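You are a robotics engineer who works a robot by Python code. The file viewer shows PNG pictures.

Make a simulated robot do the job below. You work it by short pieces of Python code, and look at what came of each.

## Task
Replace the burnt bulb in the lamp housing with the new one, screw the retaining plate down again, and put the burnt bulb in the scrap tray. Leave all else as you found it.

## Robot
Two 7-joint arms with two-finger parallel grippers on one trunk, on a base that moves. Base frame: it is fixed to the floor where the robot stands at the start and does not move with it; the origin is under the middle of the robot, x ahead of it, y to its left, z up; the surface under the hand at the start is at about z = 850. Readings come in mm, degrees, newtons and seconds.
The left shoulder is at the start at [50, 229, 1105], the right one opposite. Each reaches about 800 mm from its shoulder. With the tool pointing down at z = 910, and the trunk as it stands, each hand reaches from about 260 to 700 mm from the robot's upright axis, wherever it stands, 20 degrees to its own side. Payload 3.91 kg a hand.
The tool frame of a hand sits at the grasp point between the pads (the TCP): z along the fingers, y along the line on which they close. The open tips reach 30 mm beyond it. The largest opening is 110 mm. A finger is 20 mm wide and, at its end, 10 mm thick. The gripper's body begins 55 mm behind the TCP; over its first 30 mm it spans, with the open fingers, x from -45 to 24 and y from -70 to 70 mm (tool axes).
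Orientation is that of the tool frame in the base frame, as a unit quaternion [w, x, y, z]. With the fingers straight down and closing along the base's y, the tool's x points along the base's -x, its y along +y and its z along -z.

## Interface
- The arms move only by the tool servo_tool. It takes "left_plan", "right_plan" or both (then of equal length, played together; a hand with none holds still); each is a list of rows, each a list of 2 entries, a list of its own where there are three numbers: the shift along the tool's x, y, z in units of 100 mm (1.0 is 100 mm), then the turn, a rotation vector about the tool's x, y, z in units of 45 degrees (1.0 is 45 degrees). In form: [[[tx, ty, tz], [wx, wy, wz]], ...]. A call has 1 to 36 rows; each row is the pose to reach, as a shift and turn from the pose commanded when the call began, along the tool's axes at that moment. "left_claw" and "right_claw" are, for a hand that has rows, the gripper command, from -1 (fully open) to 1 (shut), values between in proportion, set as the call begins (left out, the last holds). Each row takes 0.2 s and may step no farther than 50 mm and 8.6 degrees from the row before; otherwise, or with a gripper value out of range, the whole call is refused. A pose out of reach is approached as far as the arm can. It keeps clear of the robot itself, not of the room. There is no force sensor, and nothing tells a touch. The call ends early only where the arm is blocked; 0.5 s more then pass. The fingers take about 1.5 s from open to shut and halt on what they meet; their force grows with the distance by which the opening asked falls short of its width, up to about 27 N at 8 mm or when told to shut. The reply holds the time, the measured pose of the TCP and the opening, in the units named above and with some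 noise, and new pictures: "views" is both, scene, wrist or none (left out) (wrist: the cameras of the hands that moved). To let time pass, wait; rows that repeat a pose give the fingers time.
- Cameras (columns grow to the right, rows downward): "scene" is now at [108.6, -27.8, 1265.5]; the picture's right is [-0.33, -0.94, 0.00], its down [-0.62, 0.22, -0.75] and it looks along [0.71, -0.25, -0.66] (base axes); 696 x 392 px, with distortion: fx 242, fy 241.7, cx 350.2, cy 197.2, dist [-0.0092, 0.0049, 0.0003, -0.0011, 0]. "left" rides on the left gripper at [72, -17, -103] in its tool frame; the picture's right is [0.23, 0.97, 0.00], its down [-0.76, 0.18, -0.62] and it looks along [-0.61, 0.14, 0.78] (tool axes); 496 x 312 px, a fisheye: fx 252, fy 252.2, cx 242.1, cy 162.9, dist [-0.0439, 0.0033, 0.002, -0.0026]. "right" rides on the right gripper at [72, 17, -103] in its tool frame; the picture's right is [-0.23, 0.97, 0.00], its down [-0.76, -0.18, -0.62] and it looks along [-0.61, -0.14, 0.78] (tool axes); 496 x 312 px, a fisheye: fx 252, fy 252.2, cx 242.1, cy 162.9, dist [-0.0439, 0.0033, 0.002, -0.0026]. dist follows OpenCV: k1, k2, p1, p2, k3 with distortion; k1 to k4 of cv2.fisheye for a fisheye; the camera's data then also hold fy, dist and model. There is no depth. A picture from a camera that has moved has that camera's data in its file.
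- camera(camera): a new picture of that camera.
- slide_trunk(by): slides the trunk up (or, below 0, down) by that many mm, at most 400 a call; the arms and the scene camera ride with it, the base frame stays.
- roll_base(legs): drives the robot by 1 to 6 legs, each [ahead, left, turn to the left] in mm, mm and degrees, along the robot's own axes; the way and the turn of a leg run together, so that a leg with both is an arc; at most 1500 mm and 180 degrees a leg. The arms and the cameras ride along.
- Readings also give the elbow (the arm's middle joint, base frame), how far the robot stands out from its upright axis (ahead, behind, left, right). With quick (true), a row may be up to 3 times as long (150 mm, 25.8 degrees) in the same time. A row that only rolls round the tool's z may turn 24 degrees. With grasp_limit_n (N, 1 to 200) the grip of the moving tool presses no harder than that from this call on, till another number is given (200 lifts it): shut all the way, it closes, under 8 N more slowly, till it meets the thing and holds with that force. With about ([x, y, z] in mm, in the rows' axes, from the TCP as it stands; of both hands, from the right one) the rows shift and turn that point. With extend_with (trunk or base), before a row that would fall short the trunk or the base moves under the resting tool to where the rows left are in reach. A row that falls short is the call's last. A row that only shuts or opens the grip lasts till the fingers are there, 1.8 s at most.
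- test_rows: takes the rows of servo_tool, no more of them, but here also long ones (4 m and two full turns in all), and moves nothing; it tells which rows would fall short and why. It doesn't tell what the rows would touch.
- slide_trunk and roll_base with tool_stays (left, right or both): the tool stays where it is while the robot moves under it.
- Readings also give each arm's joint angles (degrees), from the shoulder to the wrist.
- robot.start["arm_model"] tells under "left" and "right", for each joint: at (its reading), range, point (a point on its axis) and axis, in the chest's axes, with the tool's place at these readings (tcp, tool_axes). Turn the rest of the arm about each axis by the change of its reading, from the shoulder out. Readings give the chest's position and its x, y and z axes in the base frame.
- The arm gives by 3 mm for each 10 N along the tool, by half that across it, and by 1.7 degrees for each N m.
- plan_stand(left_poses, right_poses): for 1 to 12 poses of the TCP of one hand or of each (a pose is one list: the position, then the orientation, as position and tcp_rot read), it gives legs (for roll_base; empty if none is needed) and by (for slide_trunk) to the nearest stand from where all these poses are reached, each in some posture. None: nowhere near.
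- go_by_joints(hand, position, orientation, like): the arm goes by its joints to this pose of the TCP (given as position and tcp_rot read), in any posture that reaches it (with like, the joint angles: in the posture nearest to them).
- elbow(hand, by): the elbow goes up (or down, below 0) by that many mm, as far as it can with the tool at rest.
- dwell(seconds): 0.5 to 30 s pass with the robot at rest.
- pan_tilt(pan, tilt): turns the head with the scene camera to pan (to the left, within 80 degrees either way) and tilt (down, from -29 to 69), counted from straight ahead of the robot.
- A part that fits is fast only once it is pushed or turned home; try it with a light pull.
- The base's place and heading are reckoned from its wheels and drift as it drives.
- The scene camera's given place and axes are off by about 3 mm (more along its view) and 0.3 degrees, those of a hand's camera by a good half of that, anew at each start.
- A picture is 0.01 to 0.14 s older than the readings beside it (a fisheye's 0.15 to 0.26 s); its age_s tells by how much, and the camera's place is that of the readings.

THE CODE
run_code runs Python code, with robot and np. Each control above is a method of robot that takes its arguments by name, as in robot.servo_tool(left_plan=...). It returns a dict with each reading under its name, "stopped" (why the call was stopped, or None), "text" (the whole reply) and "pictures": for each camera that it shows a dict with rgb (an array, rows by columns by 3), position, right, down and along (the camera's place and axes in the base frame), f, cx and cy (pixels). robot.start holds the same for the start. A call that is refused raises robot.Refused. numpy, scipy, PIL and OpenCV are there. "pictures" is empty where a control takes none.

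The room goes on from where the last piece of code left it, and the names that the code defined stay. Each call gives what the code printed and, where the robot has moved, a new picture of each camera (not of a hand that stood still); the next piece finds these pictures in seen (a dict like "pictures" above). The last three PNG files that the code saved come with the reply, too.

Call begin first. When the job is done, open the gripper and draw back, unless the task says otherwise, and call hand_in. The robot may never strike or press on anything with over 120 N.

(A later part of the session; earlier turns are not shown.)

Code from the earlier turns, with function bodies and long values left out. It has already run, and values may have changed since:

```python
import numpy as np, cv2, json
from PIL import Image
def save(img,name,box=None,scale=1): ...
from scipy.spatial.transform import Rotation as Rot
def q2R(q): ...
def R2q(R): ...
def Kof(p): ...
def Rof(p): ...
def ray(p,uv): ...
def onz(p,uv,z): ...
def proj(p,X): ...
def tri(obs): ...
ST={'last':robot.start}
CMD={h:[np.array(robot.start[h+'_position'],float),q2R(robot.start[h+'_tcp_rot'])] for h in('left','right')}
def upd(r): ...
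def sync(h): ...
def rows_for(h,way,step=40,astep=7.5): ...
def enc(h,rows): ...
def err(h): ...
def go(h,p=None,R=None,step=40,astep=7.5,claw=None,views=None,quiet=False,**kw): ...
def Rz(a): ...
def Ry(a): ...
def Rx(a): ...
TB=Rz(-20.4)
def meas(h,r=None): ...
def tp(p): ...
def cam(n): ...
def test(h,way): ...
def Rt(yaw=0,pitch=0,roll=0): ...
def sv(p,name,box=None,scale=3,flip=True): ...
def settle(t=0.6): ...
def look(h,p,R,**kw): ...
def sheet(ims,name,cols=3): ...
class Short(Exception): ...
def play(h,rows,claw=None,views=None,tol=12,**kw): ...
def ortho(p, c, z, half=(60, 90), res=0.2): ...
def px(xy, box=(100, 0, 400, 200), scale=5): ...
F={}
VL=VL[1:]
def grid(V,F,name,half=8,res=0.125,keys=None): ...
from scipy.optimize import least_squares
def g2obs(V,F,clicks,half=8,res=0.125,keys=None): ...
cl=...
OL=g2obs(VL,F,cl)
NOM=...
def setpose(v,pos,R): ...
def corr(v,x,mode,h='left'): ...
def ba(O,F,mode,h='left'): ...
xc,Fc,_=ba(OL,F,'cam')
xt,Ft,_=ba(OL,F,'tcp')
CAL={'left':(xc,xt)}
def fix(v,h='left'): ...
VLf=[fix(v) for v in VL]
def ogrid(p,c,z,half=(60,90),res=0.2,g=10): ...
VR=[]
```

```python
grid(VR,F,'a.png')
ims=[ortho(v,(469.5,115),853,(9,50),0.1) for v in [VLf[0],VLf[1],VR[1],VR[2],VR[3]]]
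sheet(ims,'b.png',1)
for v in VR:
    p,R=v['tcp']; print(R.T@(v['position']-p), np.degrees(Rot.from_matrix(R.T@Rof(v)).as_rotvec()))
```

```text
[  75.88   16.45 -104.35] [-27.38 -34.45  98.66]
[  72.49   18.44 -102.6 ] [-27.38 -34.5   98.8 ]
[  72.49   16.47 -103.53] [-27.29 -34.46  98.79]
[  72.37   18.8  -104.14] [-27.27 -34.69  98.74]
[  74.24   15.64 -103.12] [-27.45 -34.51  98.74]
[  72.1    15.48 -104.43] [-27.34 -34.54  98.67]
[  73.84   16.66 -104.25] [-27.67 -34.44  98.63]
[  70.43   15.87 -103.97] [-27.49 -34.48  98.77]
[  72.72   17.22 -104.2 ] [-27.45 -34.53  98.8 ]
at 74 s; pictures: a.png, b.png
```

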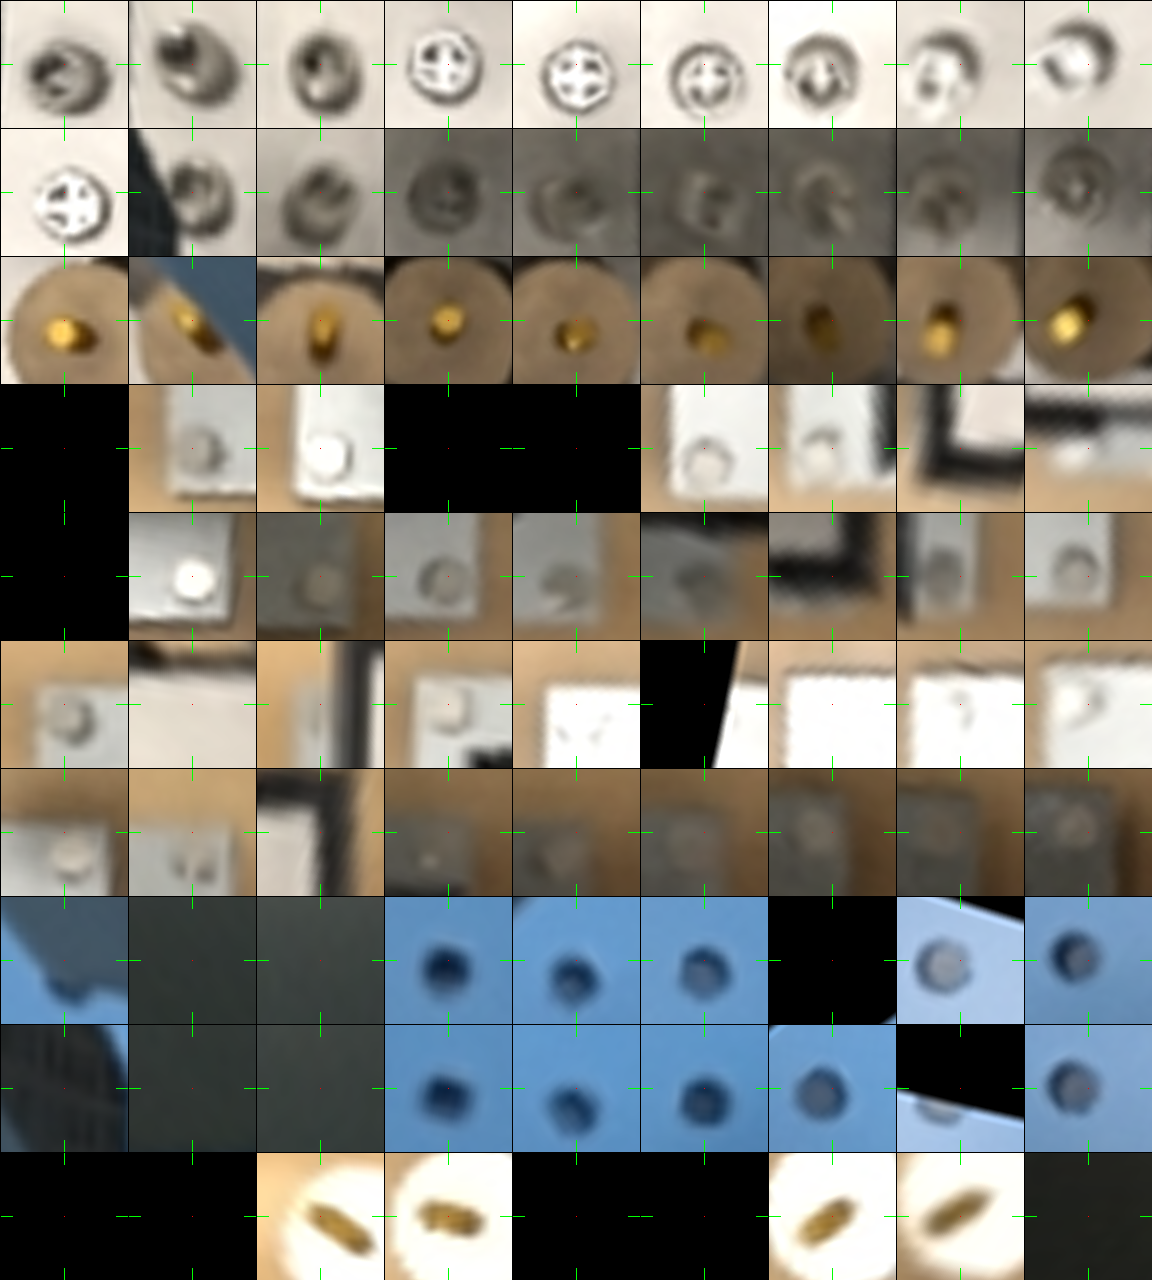

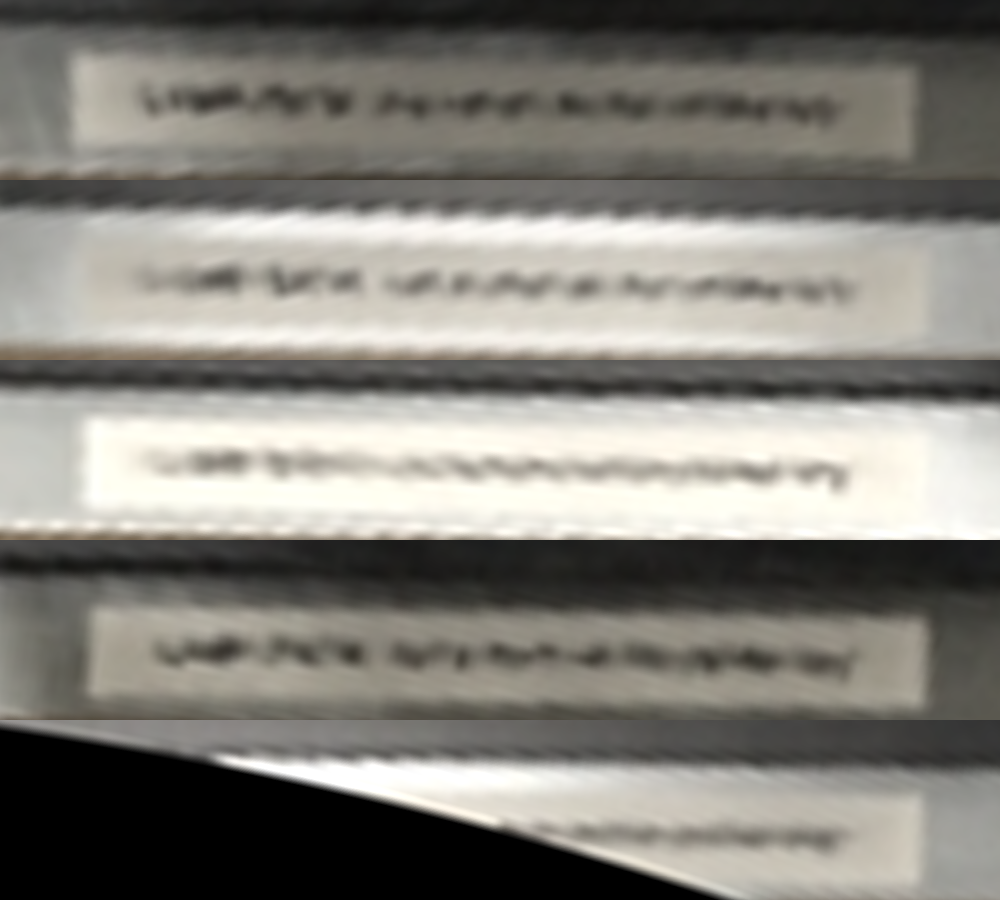

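```python
cl={'sL':{0:(69,78),1:(197,66),2:(325,75),3:(445,66),4:(578,77),5:(706,79),6:(821,73),7:(942,70),8:(1078,57)},
'sR':{0:(71,204),2:(320,205),3:(443,198),4:(570,203),8:(1078,184)},
'pin':{0:(70,335),1:(196,328),2:(322,334),3:(447,323),4:(576,335),5:(708,337),6:(822,329),7:(942,330),8:(1073,320)},
'cFL':{1:(200,450),2:(328,455),5:(708,462),6:(821,451)},
'cFR':{1:(193,580),2:(320,585),3:(443,581),4:(566,586),7:(941,573),8:(1075,568)},
'cBL':{0:(70,718),3:(448,710)},
'cBR':{0:(71,858),6:(817,829),8:(1075,826)},
'hL':{3:(447,970),4:(574,981),5:(705,973),7:(943,966),8:(1076,956)},
'hR':{3:(446,1098),4:(573,1110),5:(705,1102),6:(821,1094),8:(1074,1086)},
'pin2':{2:(340,1229),3:(449,1219),6:(828,1222),7:(957,1212)}}
OR=g2obs(VR,F,cl)
for mode in('cam','tcp'):
    x,X,rs=ba(OR,F,mode,'right');print(X)
    for i,v in enumerate(VR): print(i,np.mean([rs[j] for j,o in enumerate(OR) if o[1] is v],0),end='; ')
    print()
    if mode=='cam': xrc=x
    else: xrt=x
CAL['right']=(xrc,xrt)
cm=[([560,10,965],Rt(0,0)),([480,10,945],Rt(0,0)),([470,110,945],Rt(0,0)),([540,110,975],Rt(0,0)),([540,110,975],Rt(-45,0)),([530,110,975],Rt(-90,0)),([530,110,975],Rt(-135,0)),([545,110,985],Rt(-180,0)),([545,110,975],Rt(-225,0))]
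O2=[]
for k,v,uv in OR:
    i=[j for j,w in enumerate(VR) if w is v][0]; w=dict(v); w['tcp']=(np.array(cm[i][0],float),cm[i][1]); O2.append((k,w,uv))
x,X,rs=ba(O2,F,'tcp','right');print(X)
for i,v in enumerate(VR):
    Rtool=Rof(v)@NOM['right'][1].T; p=v['position']-Rtool@NOM['right'][0]
    print(i,'cam-cmd',p-cm[i][0],np.degrees(Rot.from_matrix(Rtool@cm[i][1].T).as_rotvec()),'tcp-cmd',v['tcp'][0]-cm[i][0])
```

```text
cam rms 0.5163774898013704 [ 1.3  -0.94 -0.71 -0.24 -0.09  0.09]
{'cBL': array([560.19, 180.16, 851.62]), 'cBR': array([558.  ,  48.78, 851.5 ]), 'cFL': array([466.43, 180.18, 853.62]), 'cFR': array([464.25,  50.94, 852.98]), 'hL': array([617.25, 130.23, 859.99]), 'hR': array([617.18,  96.09, 859.31]), 'pin': array([511.8 , 114.95, 913.65]), 'pin2': array([501.59, 282.79, 911.35]), 'sL': array([512.71, 156.78, 887.65]), 'sR': array([511.25,  72.94, 886.99])}
0 [0.12 0.9 ]; 1 [-0.06 -0.47]; 2 [0.36 0.24]; 3 [-0.61 -0.1 ]; 4 [0.28 0.29]; 5 [-0.21 -1.05]; 6 [-0.54  0.25]; 7 [ 0.24 -0.26]; 8 [ 0.32 -0.02]; 
tcp rms 0.6431024012886797 [ 0.16 -2.78 -2.12 -0.59  0.21 -0.15]
{'cBL': array([560.26, 179.09, 852.  ]), 'cBR': array([559.26,  49.06, 853.1 ]), 'cFL': array([466.07, 180.78, 851.59]), 'cFR': array([464.83,  49.57, 850.41]), 'hL': array([619.08, 130.4 , 857.56]), 'hR': array([617.77,  96.52, 858.83]), 'pin': array([512.53, 114.87, 912.07]), 'pin2': array([500.49, 284.04, 909.27]), 'sL': array([513.29, 157.04, 885.9 ]), 'sR': array([512.44,  72.52, 886.12])}
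0 [-0.23 -0.65]; 1 [-0.2   0.12]; 2 [-0.41  0.21]; 3 [0.9  1.05]; 4 [-0.25 -0.56]; 5 [-0.83 -0.09]; 6 [ 0.31 -0.6 ]; 7 [0.25 0.89]; 8 [ 0.15 -0.36]; 
tcp rms 0.6004841048690039 [ 2.29 -0.66 -0.52 -0.08 -0.35  0.35]
{'cBL': array([560.08, 178.23, 851.82]), 'cBR': array([556.58,  48.12, 852.9 ]), 'cFL': array([466.59, 179.8 , 852.81]), 'cFR': array([463.45,  49.78, 853.04]), 'hL': array([616.57, 128.91, 859.44]), 'hR': array([615.8 ,  94.95, 859.54]), 'pin': array([511.51, 113.74, 913.62]), 'pin2': array([502.47, 279.96, 912.97]), 'sL': array([512.58, 155.71, 887.44]), 'sR': array([510.75,  71.99, 888.84])}
0 cam-cmd [-0.47  0.86  2.09] [-0.06 -0.21 -0.08] tcp-cmd [3.43 1.2  0.8 ]
1 cam-cmd [1.01 1.77 1.48] [-0.07 -0.12 -0.11] tcp-cmd [1.51 0.29 1.9 ]
2 cam-cmd [-0.8   1.71 -1.78] [-0.07 -0.16 -0.09] tcp-cmd [-0.15  2.22 -2.2 ]
3 cam-cmd [ 0.03  2.61 -0.58] [-0.15 -0.14 -0.12] tcp-cmd [ 0.36  1.12 -1.8 ]
4 cam-cmd [ 0.46  1.42 -0.84] [-0.25 -0.12 -0.05] tcp-cmd [ 2.84  0.76 -1.  ]
5 cam-cmd [0.88 0.27 1.74] [-0.25  0.1  -0.02] tcp-cmd [2.38 0.18 0.3 ]
6 cam-cmd [1.96 1.44 1.31] [-0.17 -0.09  0.1 ] tcp-cmd [ 0.76  0.54 -0.1 ]
7 cam-cmd [1.04 1.17 1.51] [-0.06 -0.06 -0.07] tcp-cmd [2.73 0.24 0.5 ]
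8 cam-cmd [1.37 0.39 0.95] [-0.02 -0.04 -0.1 ] tcp-cmd [ 1.15  1.04 -0.3 ]
at 74 s; pictures: none, as the robot has not moved
```

```python
go('right',[480,0,1040],Rt(-150,0))
go('right',[380,-150,1040],Rt(-60,0))
go('left',[380,380,1040],Rt(20,0))
r=upd(robot.slide_trunk(by=90))
r=upd(robot.roll_base(legs=[[75,50,0]]))
settle(1); print(ST['last']['text'])
def tcpest(h):
    c=cam(h); Rtool=Rof(c)@NOM[h][1].T; p=c['position']-Rtool@(NOM[h][0]+np.array([0.5,0,-0.8]))
    p2,R2=meas(h)
    return (0.6*p+0.4*p2),Rot.from_matrix([Rtool,R2]).mean().as_matrix()
for h in('left','right'): CMD[h]=list(tcpest(h))
print(CMD)
upd(robot.pan_tilt(pan=0,tilt=52));
```

```text
right at [ 479.42    0.44 1039.  ] err [-0.58  0.44 -1.  ] [ 0.3  -0.37  0.04] open 110.0 j [110.5, 18.1, -96.0, 82.8, -71.0, 92.7, 33.5]
right at [ 381.58 -149.89 1040.3 ] err [1.58 0.11 0.3 ] [-0.11  0.04  0.22] open 110.0 j [107.2, 51.2, -85.7, 115.9, -72.3, 101.0, -54.0]
left at [ 379.94  378.37 1039.  ] err [-0.06 -1.63 -1.  ] [ 0.41 -0.46 -0.29] open 110.0 j [117.5, 72.4, -97.4, 114.9, -75.0, 103.4, -116.0]
clock: 84.4
left_position: [576.9, 239.5, 1128.0]
left_tcp_rot: [0.002, 0.007, 1.0, 0.001]
left_opening: 110.0
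left_joint angles: [118.9, 72.3, -99.3, 114.6, -74.6, 102.9, -116.3]
left_elbow: [433.7, 496.2, 1246.9]
right_position: [392.9, -254.5, 1131.0]
right_tcp_rot: [0.0, 0.645, 0.764, -0.001]
right_opening: 110.0
right_joint angles: [108.0, 51.2, -86.8, 116.0, -72.0, 100.4, -54.0]
right_elbow: [174.3, -451.3, 1258.6]
trunk travel left (down, up): [-414.0, 89.0]
robot x, y, heading: [109.6, 65.5, -20.9]
stands out: [449.0, 295.0, 583.0, 518.0]
chest position: [107.2, 65.6, 1193.7]
chest axes: [[0.9333, -0.3591, 0.0], [0.3591, 0.9333, 0.0], [0.0, 0.0, 1.0]]
head pan, tilt: [5.0, 42.0]
{'left': [array([ 456.81,  425.22, 1128.3 ]), array([[-0.94, -0.34,  0.  ],
       [-0.34,  0.94,  0.  ],
       [-0.  ,  0.  , -1.  ]])], 'right': [array([ 456.29, -100.84, 1130.51]), array([[-0.5 ,  0.87, -0.  ],
       [ 0.87,  0.5 , -0.  ],
       [-0.  , -0.  , -1.  ]])]}
at 86 s; pictures: scene, right, left
```

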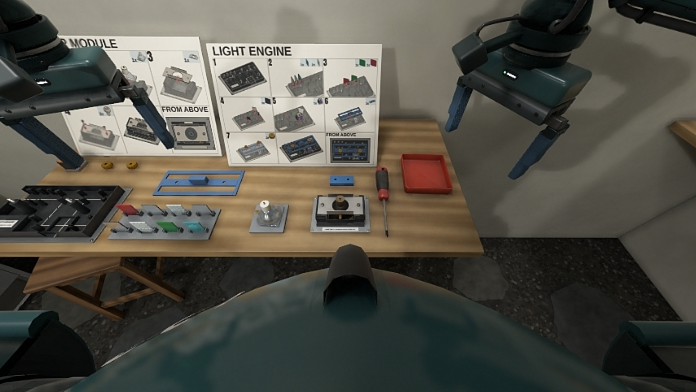

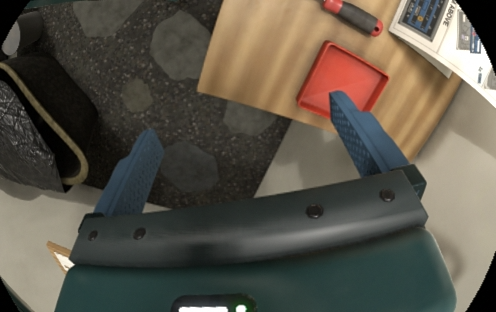

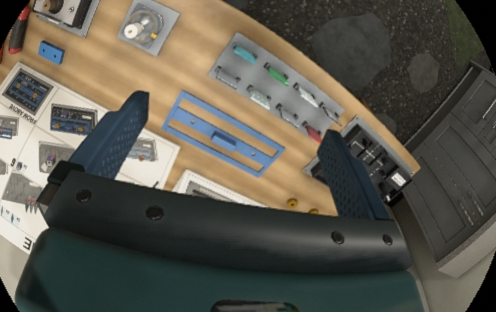

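```python
def lookf(h,p,R,**kw): return fix(look(h,p,R,**kw),h)
go('left',[470,200,1000],Rt(0,0))
LB=[]
go('left',[470,125,965],Rt(0,-10))
rng=np.random.default_rng(0)
for i in range(14):
    go('left',np.array([470,125,950])+rng.uniform(-5,5,3)*[1,2,0.5],Rt(rng.uniform(-14,4),-8),quiet=True); settle(0.5); LB.append(fix(cam('left')))
def srstack(V,c,z,half,res=0.15):
    ims=[cv2.cvtColor(ortho(v,c,z,half,res),cv2.COLOR_RGB2GRAY).astype(np.float32) for v in V]
    ref=ims[0]
    for it in range(2):
        al=[]
        for im in ims:
            W=np.eye(2,3,dtype=np.float32)
            try:
                _,W=cv2.findTransformECC(cv2.GaussianBlur(ref,(0,0),4),cv2.GaussianBlur(im,(0,0),4),W,cv2.MOTION_EUCLIDEAN,(3,100,1e-6))
                _,W=cv2.findTransformECC(ref,im,W,cv2.MOTION_AFFINE,(3,100,1e-6))
            except cv2.error: continue
            al.append(cv2.warpAffine(im,W,ref.shape[::-1],flags=cv2.INTER_CUBIC|cv2.WARP_INVERSE_MAP,borderMode=cv2.BORDER_REPLICATE))
        ref=np.mean(al,0)
    return ref,len(al)
m,n=srstack(LB,(469.5,115),853,(9,50),0.1);print(n)
def wien(m,s,k):
    pad=cv2.copyMakeBorder(m,60,60,60,60,cv2.BORDER_REFLECT);fy=np.fft.fftfreq(pad.shape[0])[:,None];fx=np.fft.fftfreq(pad.shape[1])[None]
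    H=np.exp(-2*np.pi**2*s*s*(fx**2+fy**2));return np.real(np.fft.ifft2(np.fft.fft2(pad)*H*(1+k)/(H*H+k)))[60:-60,60:-60]
o=np.vstack([m,wien(m,4,0.01),wien(m,5,0.002),wien(m,6,0.001)]);Image.fromarray(np.clip((o-40)*1.5,0,255).astype(np.uint8)).resize((1500,1080)).save('a.png')
```

```text
left at [470.8  200.91 999.9 ] err [ 0.8   0.91 -0.1 ] [-0.09 -0.13  0.12] open 110.0 j [100.5, 35.4, -103.3, 114.8, -85.2, 79.9, -101.4]
left at [469.81 126.39 964.9 ] err [-0.19  1.39 -0.1 ] [ 0.14  0.17 -0.09] open 110.0 j [94.9, 19.8, -103.2, 99.0, -77.2, 80.1, -102.9]
14
at 105 s; pictures: scene, left, a.png
```

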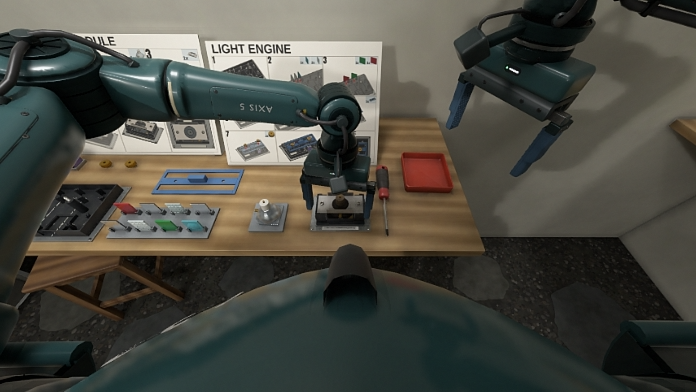

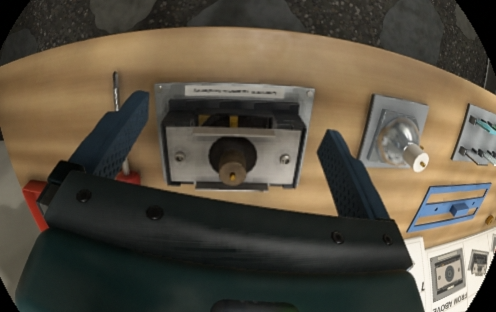

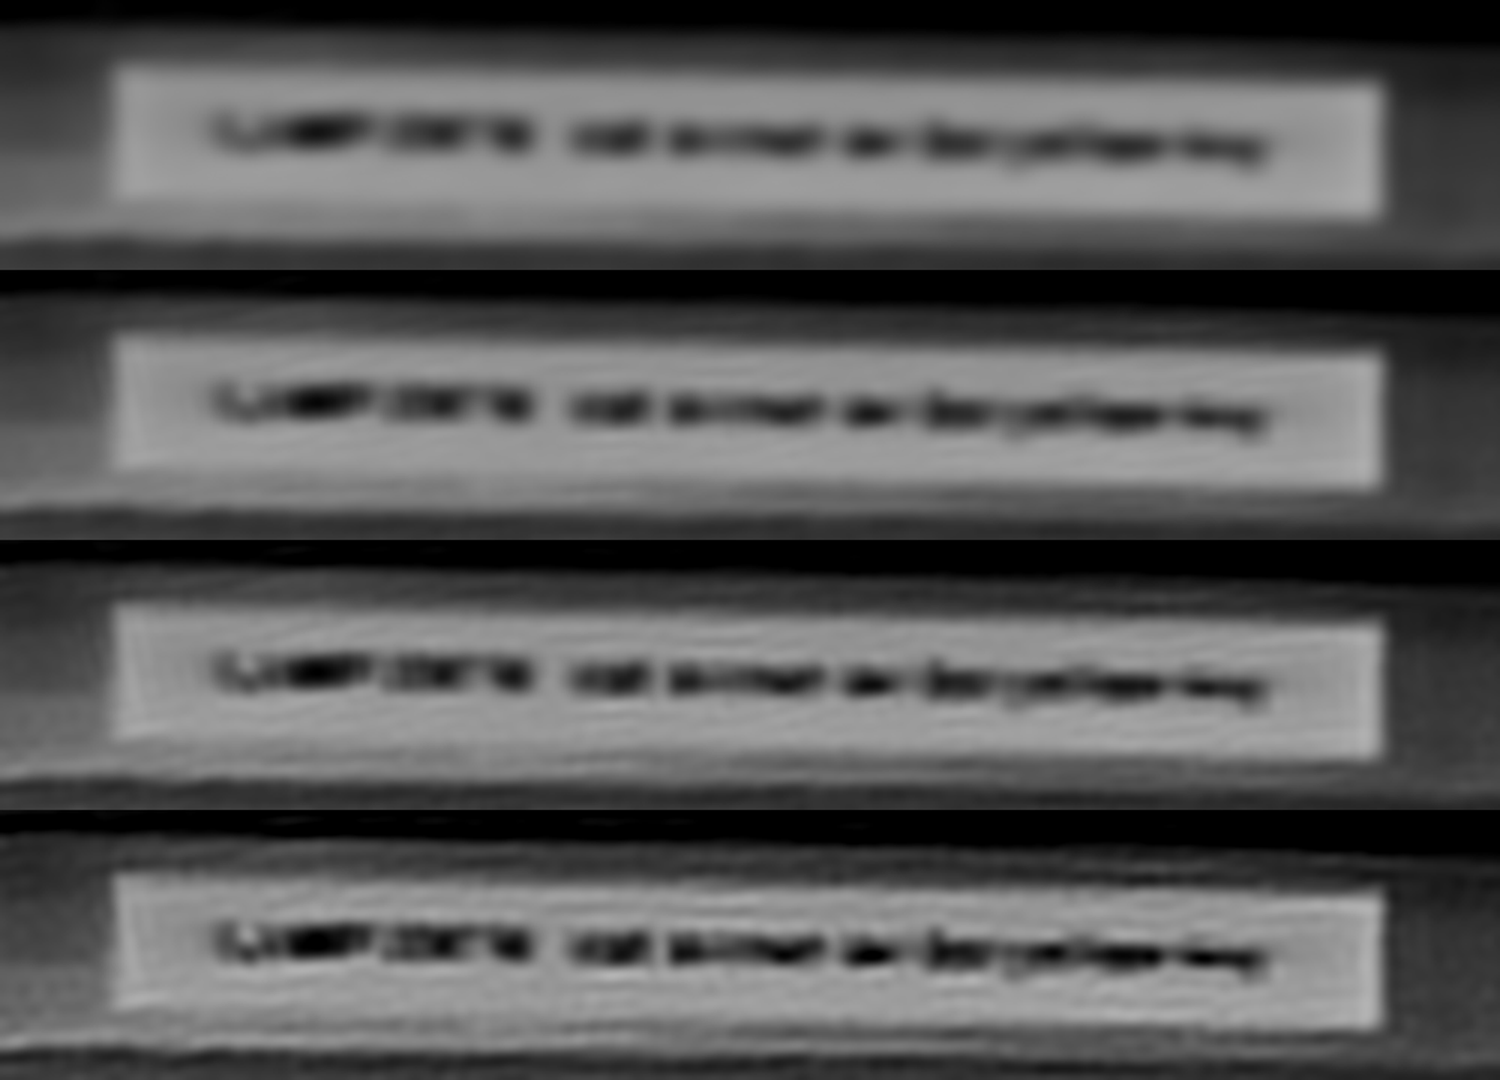

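```python
go('left',[500,110,985],Rt(0,0),quiet=True)
A0=lookf('left',[540,110,975],Rt(0,0))
A1=lookf('left',[560,8,975],Rt(0,0))
A2=lookf('left',[515,8,960],Rt(0,0))
A3=lookf('left',[570,8,975],Rt(60,0))
sheet([ogrid(v,(555,10),866,(125,40),0.25) for v in(A0,A1,A2,A3)],'a.png',5)
grid([A0,A1,A2,A3],F,'b.png',keys=['sL','sR','pin','hL','hR'])
```

```text
at [539.15 111.21 975.  ] err [-0.85  1.21 -0.  ] [-0.13  0.09  0.12] [96.7, 15.5, -103.0, 88.8, -83.1, 78.8, -107.3]
at [559.41   7.68 974.2 ] err [-0.59 -0.32 -0.8 ] [-0.02  0.11  0.01] [93.9, -4.6, -100.9, 64.9, -81.5, 81.6, -110.7]
at [515.91  10.17 959.3 ] err [ 0.91  2.17 -0.7 ] [-0.02  0.11  0.01] [94.2, -1.9, -103.2, 77.2, -82.7, 78.0, -101.4]
at [570.63   9.93 975.5 ] err [0.63 1.93 0.5 ] [-0.09 -0.07  0.02] [95.0, -5.6, -103.5, 61.9, -78.9, 80.0, -53.3]
at 112 s; pictures: scene, left, a.png, b.png
```

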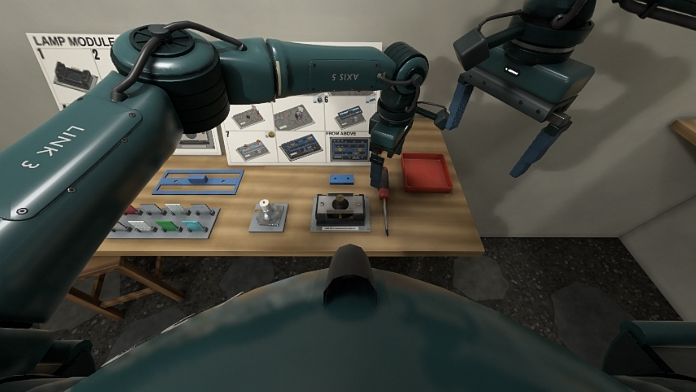

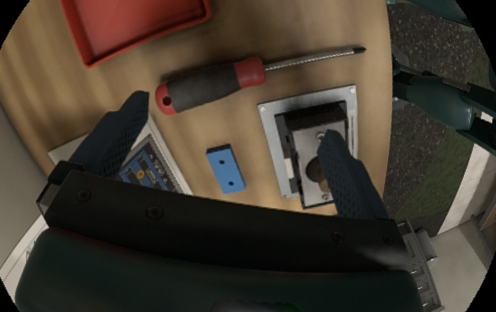

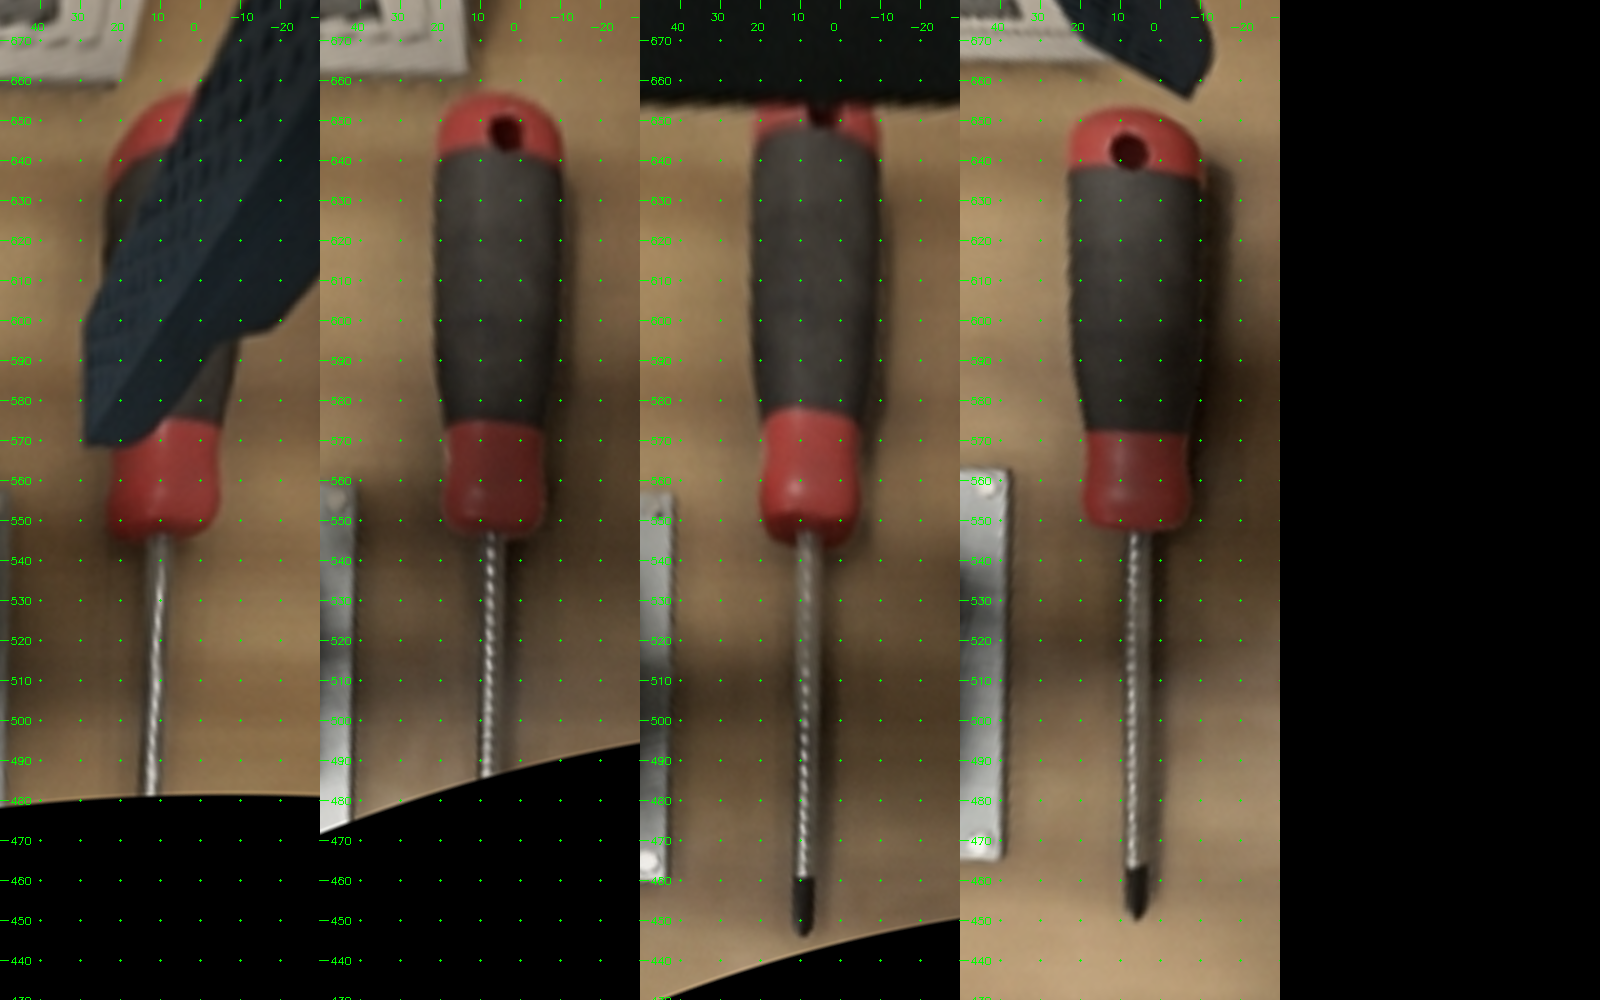

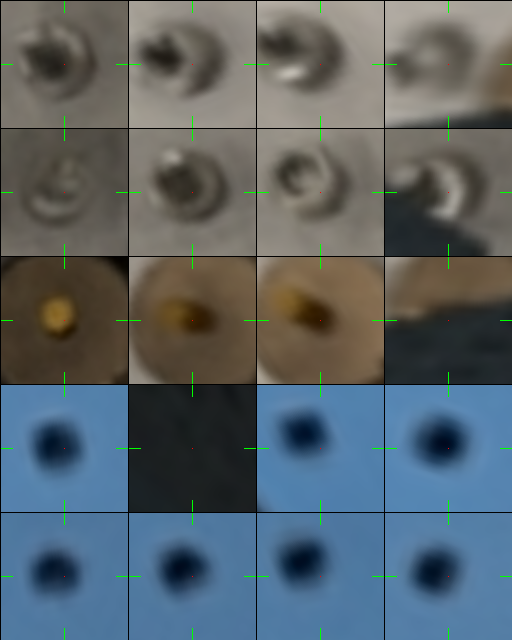

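```python
for k in F: F[k]=F[k]+[0.4,1.2,0]
Rg=Rt(-1.1,2.7)
go('left',[571,6.6,960],Rg,claw=0.05)
for yaw in(-45,-60,-80):
    test('left',[([520,60,1020],Rt(-1,0)),([450,100,1040],Rt(yaw,0)),([450,100,1040],Rt(yaw,45)),([440,100,1040],Rt(yaw,90))])
G1=lookf('left',[571,6.6,915],Rg)
sv(G1,'a.png',(100,0,400,200),4)
```

```text
left at [571.86   8.04 959.8 ] err [ 0.86  1.44 -0.2 ] [-0.2   0.1  -0.07] open 52.7 j [92.6, -5.0, -102.6, 64.0, -84.3, 78.5, -112.1]
left hand would fall short: row 4 (row 4: joint 4, 5, 7 at its end (1 is at the shoulder); short by 5.0 mm and 19.0 degrees; another posture of the arm reaches the last pose; with extend_with the robot looks for a place from which the rows are in reach)
every row is in reach
left hand would fall short: row 3, 4 (row 3: joint 7 at its end (1 is at the shoulder); short by 1.0 mm and 11.0 degrees; another posture of the arm reaches the last pose; with extend_with the robot looks for a place from which the rows are in reach)
at [570.39   7.7  913.1 ] err [-0.61  1.1  -1.9 ] [-0.21  0.1   0.16] [88.1, -5.9, -105.2, 62.1, -86.9, 74.7, -112.1]
at 116 s; pictures: scene, left, a.png
```

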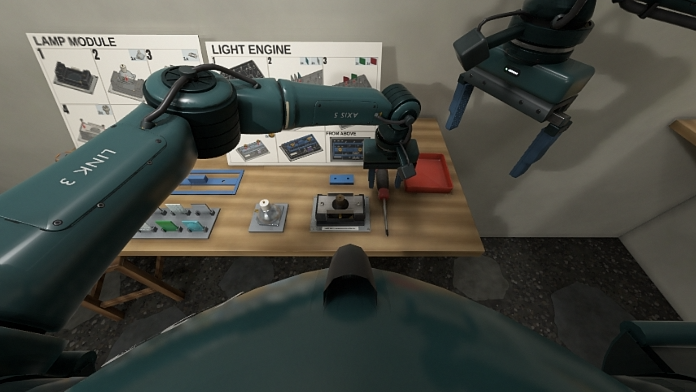

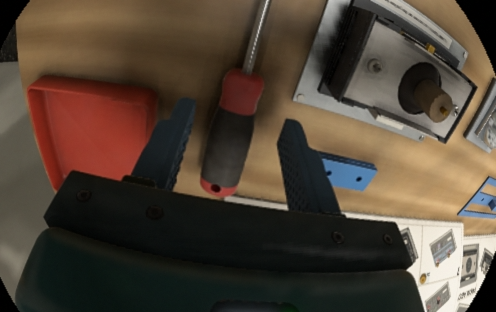

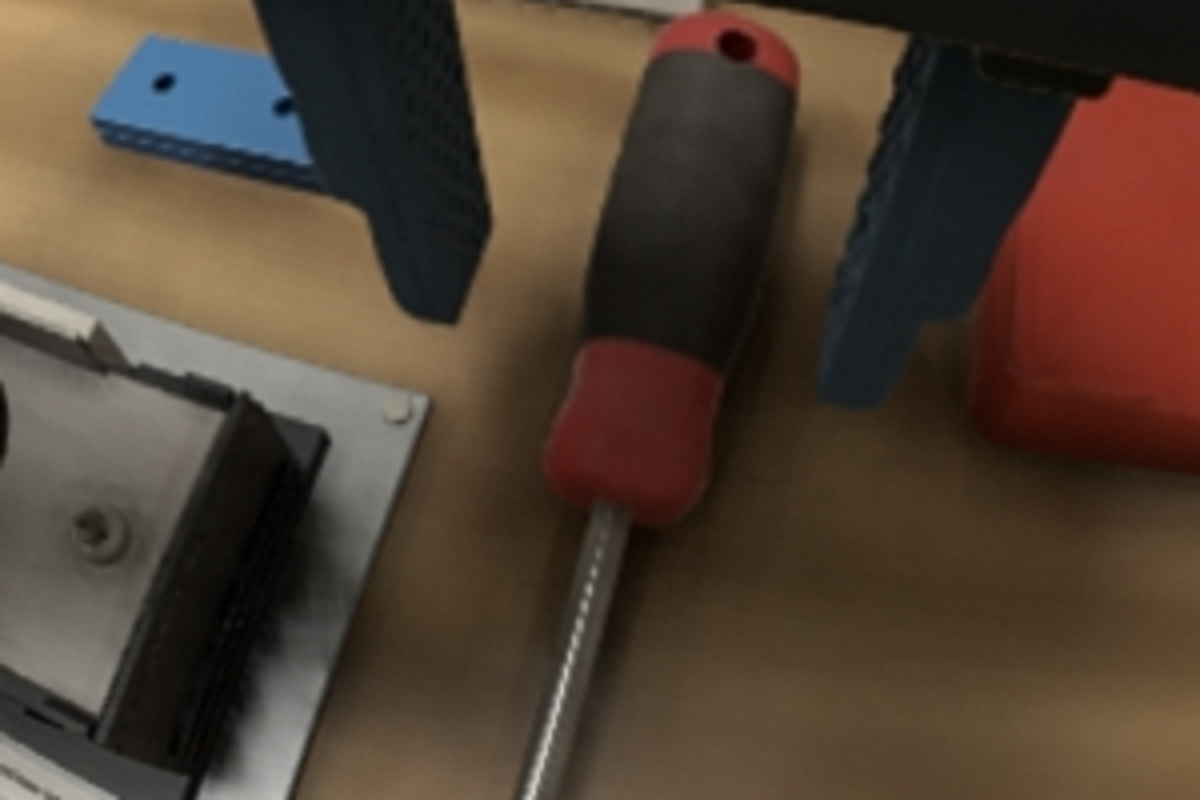

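```python
go('left',[571,6.0,884],Rg,step=12)
G2=fix(cam('left'))
def grip(h,v,n=3,**kw):
    r=play(h,[(CMD[h][0],CMD[h][1])]*n,claw=v,**kw); print(h,'opening',r[h+'_opening']); return r
grip('left',1,6); settle()
G3=fix(cam('left')); PICK=(CMD['left'][0].copy(),CMD['left'][1].copy())
go('left',[571,6.0,930],Rg,step=12); settle()
G4=fix(cam('left'))
sheet([v['rgb'][:220,100:400] for v in(G2,G3,G4)],'a.png'); Image.open('a.png').resize((1800,440),Image.BICUBIC).save('a.png')
```

```text
left at [571.68   6.8  883.  ] err [ 0.68  0.8  -1.  ] [-0.08  0.01  0.18] open 52.7 j [84.8, -7.2, -106.9, 59.0, -88.5, 72.3, -113.2]
left opening 28.4
left at [571.45   7.14 929.7 ] err [ 0.45  1.14 -0.3 ] [-0.08  0.01  0.18] open 28.4 j [89.5, -5.6, -104.1, 62.6, -86.3, 76.2, -112.1]
at 121 s; pictures: scene, left, a.png
```

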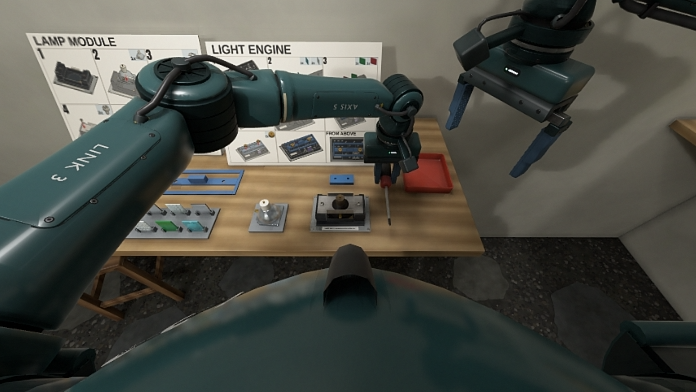

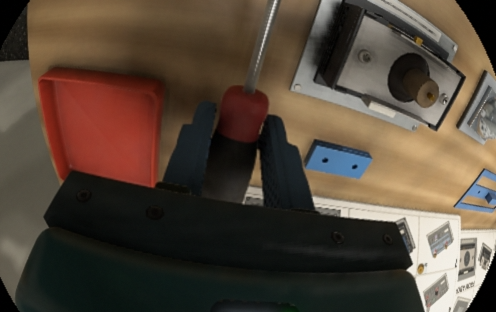

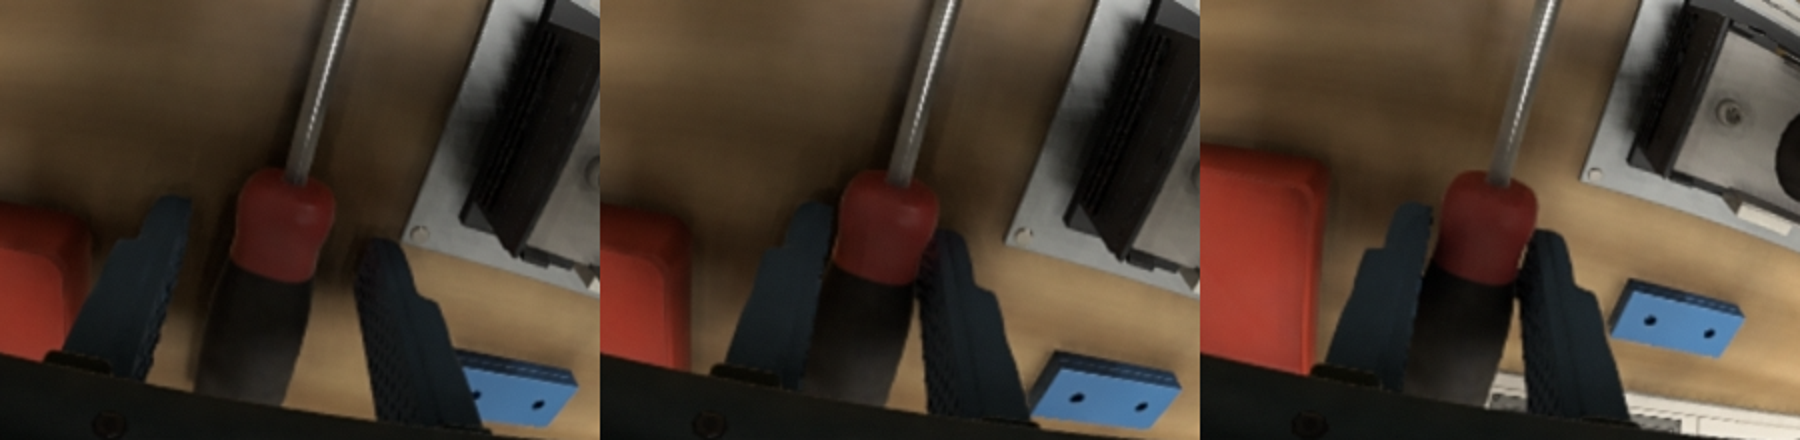

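```python
AM=robot.start['arm_model']
def fk(h,j,r=None):
    r=r or ST['last']; m=AM[h]; Rm=np.eye(3);t=np.zeros(3);pts=[]
    for i in range(7):
        a=np.array(m['axis'][i]);a/=np.linalg.norm(a);p=np.array(m['point'][i]);pts.append(Rm@p+t)
        Ri=Rot.from_rotvec(a*np.radians(j[i]-m['at'][i])).as_matrix()
        t=Rm@(p-Ri@p)+t;Rm=Rm@Ri
    C=np.array(r['chest axes']).T; 
    if C[0,1]*np.sin(np.radians(r['robot x, y, heading'][2]))>0: C=C.T
    c=np.array(r['chest position'])
    return TB.T@(C@(Rm@np.array(m['tcp'])+t)+c),TB.T@C@Rm@np.array(m['tool_axes']).T,[TB.T@(C@p+c) for p in pts]
for h in('left','right'):
    a=fk(h,ST['last'][h+'_joint angles']);print(a[0],meas(h)[0],np.degrees(Rot.from_matrix(a[1]@meas(h)[1].T).as_rotvec()),a[2][3])
def ik(h,p,R,j0,w=0.02):
    lo,hi=np.array(AM[h]['range']).T
    def f(j):
        a=fk(h,j);return np.r_[a[0]-p,np.degrees(Rot.from_matrix(a[1]@R.T).as_rotvec())*3,w*(j-j0)]
    s=least_squares(f,np.clip(j0,lo+1,hi-1),bounds=(lo,hi));return s.x,np.abs(s.fun[:6]).max(),fk(h,s.x)[2][3]
go('left',[520,60,1020],Rt(-1,0))
for yaw in(-45,-60,-75,-90):
    j=np.array(ST['last']['left_joint angles'])
    for p,R in [([450,100,1040],Rt(yaw,0)),([450,100,1040],Rt(yaw,30)),([450,100,1040],Rt(yaw,60)),([440,100,1040],Rt(yaw,75)),([440,100,1040],Rt(yaw,90))]:
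        j,e,el=ik('left',np.array(p),R,j); print(yaw,j,round(e,1),el)
```

```text
[571.43   7.94 929.91] [571.77   7.15 930.8 ] [-0.05  0.02 -0.06] [ 435.7   273.67 1183.37]
[ 457.4  -101.7  1130.18] [ 456.97 -101.58 1131.1 ] [ 0.09 -0.02  0.02] [ 321.   -362.23 1257.85]
left at [ 521.19   61.1  1019.8 ] err [ 1.19  1.1  -0.2 ] [-0.21 -0.15  0.2 ] open 28.4 j [101.7, 8.0, -100.7, 86.2, -77.8, 81.7, -103.9]
-45 [ 103.39   17.6   -96.55  107.34  -78.51   83.95 -135.97] 0.0 [ 425.41  398.47 1257.69]
-45 [  97.57   30.97  -94.12  129.01 -110.55   68.76 -120.97] 0.0 [ 406.18  466.32 1225.06]
-45 [  78.47   41.43  -93.41  141.8  -159.25   61.26 -108.47] 0.0 [ 373.3   514.42 1139.85]
-45 [   5.32   19.06  -35.59  143.61 -164.     59.37 -172.  ] 3.1 [175.42 416.82 896.11]
-45 [  -0.57   25.73  -35.8   139.22 -164.     31.58 -172.  ] 9.3 [145.49 450.94 905.66]
-60 [ 102.65   17.68  -95.78  107.33  -79.04   84.67 -150.83] 0.0 [ 426.12  398.84 1254.12]
-60 [  94.95   34.46  -91.93  126.97 -103.95   63.54 -142.52] 0.0 [ 398.5   482.89 1212.45]
-60 [  72.56   48.15  -85.45  137.69 -142.48   43.17 -134.28] 0.0 [ 345.11  542.22 1125.21]
-60 [  49.55   50.9   -73.65  139.4  -164.     32.59 -132.84] 0.0 [ 297.04  553.61 1057.93]
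-60 [  19.47   44.28  -51.47  135.32 -164.     17.21 -153.03] 0.0 [222.39 531.25 974.79]
-75 [ 101.97   17.74  -95.08  107.33  -79.52   85.32 -165.7 ] 0.0 [ 426.73  399.12 1250.86]
-75 [  92.81   36.18  -90.02  123.39  -94.52   60.94 -165.26] 0.0 [ 394.31  490.88 1202.97]
-75 [  76.17   50.67  -87.17  130.83 -111.48   30.22 -168.79] 0.0 [ 339.28  551.78 1140.43]
-75 [  62.95   54.51  -83.41  131.95 -121.63   14.   -170.  ] 0.0 [ 309.16  565.86 1102.98]
-75 [  53.91   54.42  -83.11  127.99 -128.39   -5.07 -172.  ] 0.0 [ 293.64  565.74 1076.32]
-90 [  89.69   16.86  -82.29  109.81  -89.98   98.   -172.  ] 13.7 [ 433.96  394.5  1191.13]
-90 [ 105.13   34.12 -103.17  124.24  -90.05   50.21 -172.  ] 20.8 [ 392.    481.79 1255.53]
-90 [ 127.28   28.25 -146.63  122.2  -124.38  -21.2  -142.13] 0.0 [ 363.87  461.36 1345.35]
-90 [ 113.6    38.63 -139.75  122.57 -121.33  -26.06 -156.55] 0.0 [ 368.27  507.71 1276.25]
-90 [ 101.31   41.35 -135.21  118.63 -120.51  -38.5  -165.  ] 0.0 [ 373.04  518.47 1223.61]
at 122 s; pictures: scene, left
```

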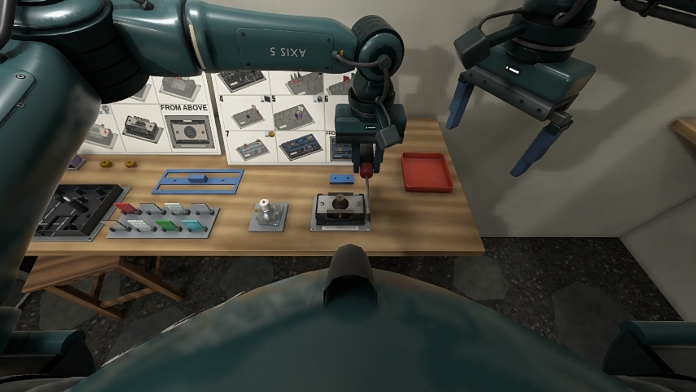

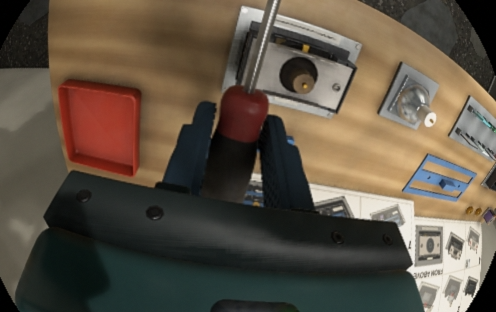

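```python
go('left',[470,130,1040],Rt(-35,10))
go('left',[460,130,1040],Rt(-65,45))
pl,Rl=CMD['left']
def Rr_(roll):  # roll 0: closing along left z, camera forward
    return np.stack([Rl[:,1],Rl[:,2],Rl[:,0]],1)@Rz(roll)
def pr_(back): return pl+Rl@np.array([-46-back,0,21])
j=np.array(ST['last']['right_joint angles'])
for p,R in [([456,-100,1150],Rt(-120,0)),(pr_(110),Rr_(0)),(pr_(80),Rr_(-90)),(pr_(80),Rr_(0)),(pr_(80),Rr_(90)),(pr_(0),Rr_(0))]:
    j,e,el=ik('right',np.array(p),R,j); print(p,j,round(e,1),el,R[:,0])
```

```text
left at [ 470.99  130.67 1041.1 ] err [0.99 0.67 1.1 ] [-0.19 -0.2  -0.15] open 28.4 j [104.8, 27.0, -98.4, 114.8, -86.8, 76.8, -126.9]
left at [ 459.79  131.52 1040.6 ] err [-0.21  1.52  0.6 ] [-0.02 -0.24 -0.04] open 28.4 j [93.3, 49.9, -96.7, 132.4, -110.2, 43.5, -153.1]
[456, -100, 1150] [115.39  50.39 -91.15 114.37 -67.46  99.87   5.15] 0.0 [ 315.59 -359.25 1280.99] [0.5  0.87 0.  ]
[ 512.89   16.57 1135.46] [ 98.65  41.23 -87.84  92.15 -42.53  77.74  24.1 ] 0.0 [ 366.72 -323.05 1227.79] [0.91 0.42 0.  ]
[ 503.93   35.79 1114.25] [ 86.27  38.85 -74.29  95.06 -53.29  79.78 -58.85] 0.0 [ 376.73 -313.35 1178.89] [-0.3   0.64  0.71]
[ 503.93   35.79 1114.25] [ 99.12  40.06 -91.99  95.05 -42.39  72.13  24.  ] 0.0 [ 370.47 -318.   1228.98] [0.91 0.42 0.  ]
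[ 503.93   35.79 1114.25] [ 114.91   37.21 -113.92   95.07  -26.52   64.72  102.45] 0.0 [ 360.89 -306.61 1291.29] [ 0.3  -0.64 -0.71]
[ 480.02   87.06 1057.68] [ 97.02  34.76 -98.69 100.09 -45.37  59.21  25.83] 0.0 [ 387.96 -294.51 1219.52] [0.91 0.42 0.  ]
at 125 s; pictures: scene, left
```

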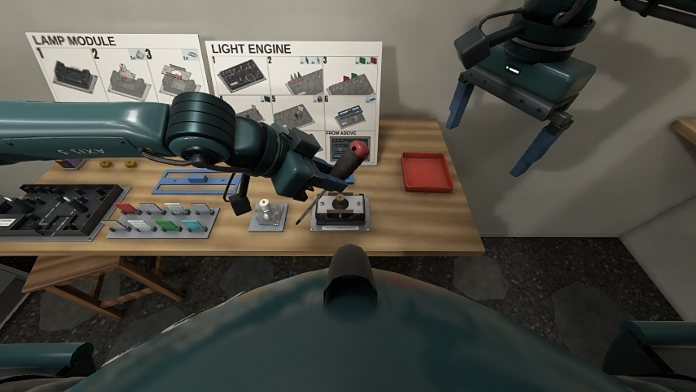

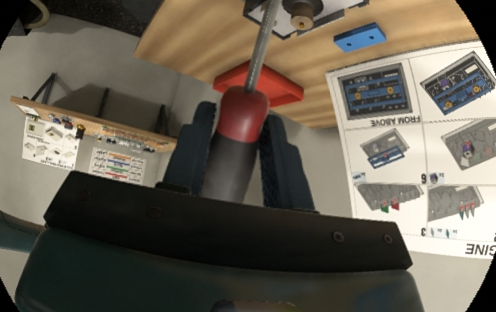

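```python
go('right',[456,-100,1150],Rt(-120,0))
go('right',pr_(110),Rr_(0))
W1=lookf('right',pr_(70),Rr_(0))
W2=lookf('right',pr_(70),Rr_(-90))
def overlay(v,pts,scale=5,box=None,lines=()):
    box=box or (150,0,330,170)
    im=cv2.resize(v['rgb'][box[1]:box[3],box[0]:box[2]],None,fx=scale,fy=scale,interpolation=cv2.INTER_CUBIC)
    f=lambda X:tuple(np.round((proj(v,X)-box[:2]+0.5)*scale-0.5).astype(int).tolist())
    for X in pts: cv2.circle(im,f(X),2,(0,255,0),-1)
    for a,b in lines: cv2.line(im,f(a),f(b),(0,255,255),1)
    return im
ax=[pl+Rl@np.array([x,0,21]) for x in(-78,-60,-40,-20,0,23,50,80,110,123)]
sheet([overlay(v,ax) for v in(W1,W2)],'a.png',2)
```

```text
right at [ 456.44 -101.03 1149.6 ] err [ 0.44 -1.03 -0.4 ] [ 0.09  0.07 -0.19] open 110.0 j [114.8, 50.2, -90.1, 113.6, -67.4, 100.7, 5.0]
right at [ 514.59   15.44 1134.2 ] err [ 1.7  -1.13 -1.26] [0.14 0.25 0.07] open 110.0 j [98.4, 40.9, -87.2, 91.1, -42.3, 78.6, 24.1]
at [ 502.52   40.72 1105.6 ] err [ 1.58 -1.48 -1.58] [0.14 0.13 0.02] [95.9, 39.5, -88.5, 95.2, -45.1, 72.7, 25.7]
at [ 502.66   40.34 1107.4 ] err [ 1.72 -1.86  0.22] [-0.06 -0.05  0.13] [83.9, 38.1, -73.0, 95.5, -55.4, 79.5, -58.4]
at 134 s; pictures: scene, right, a.png
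```

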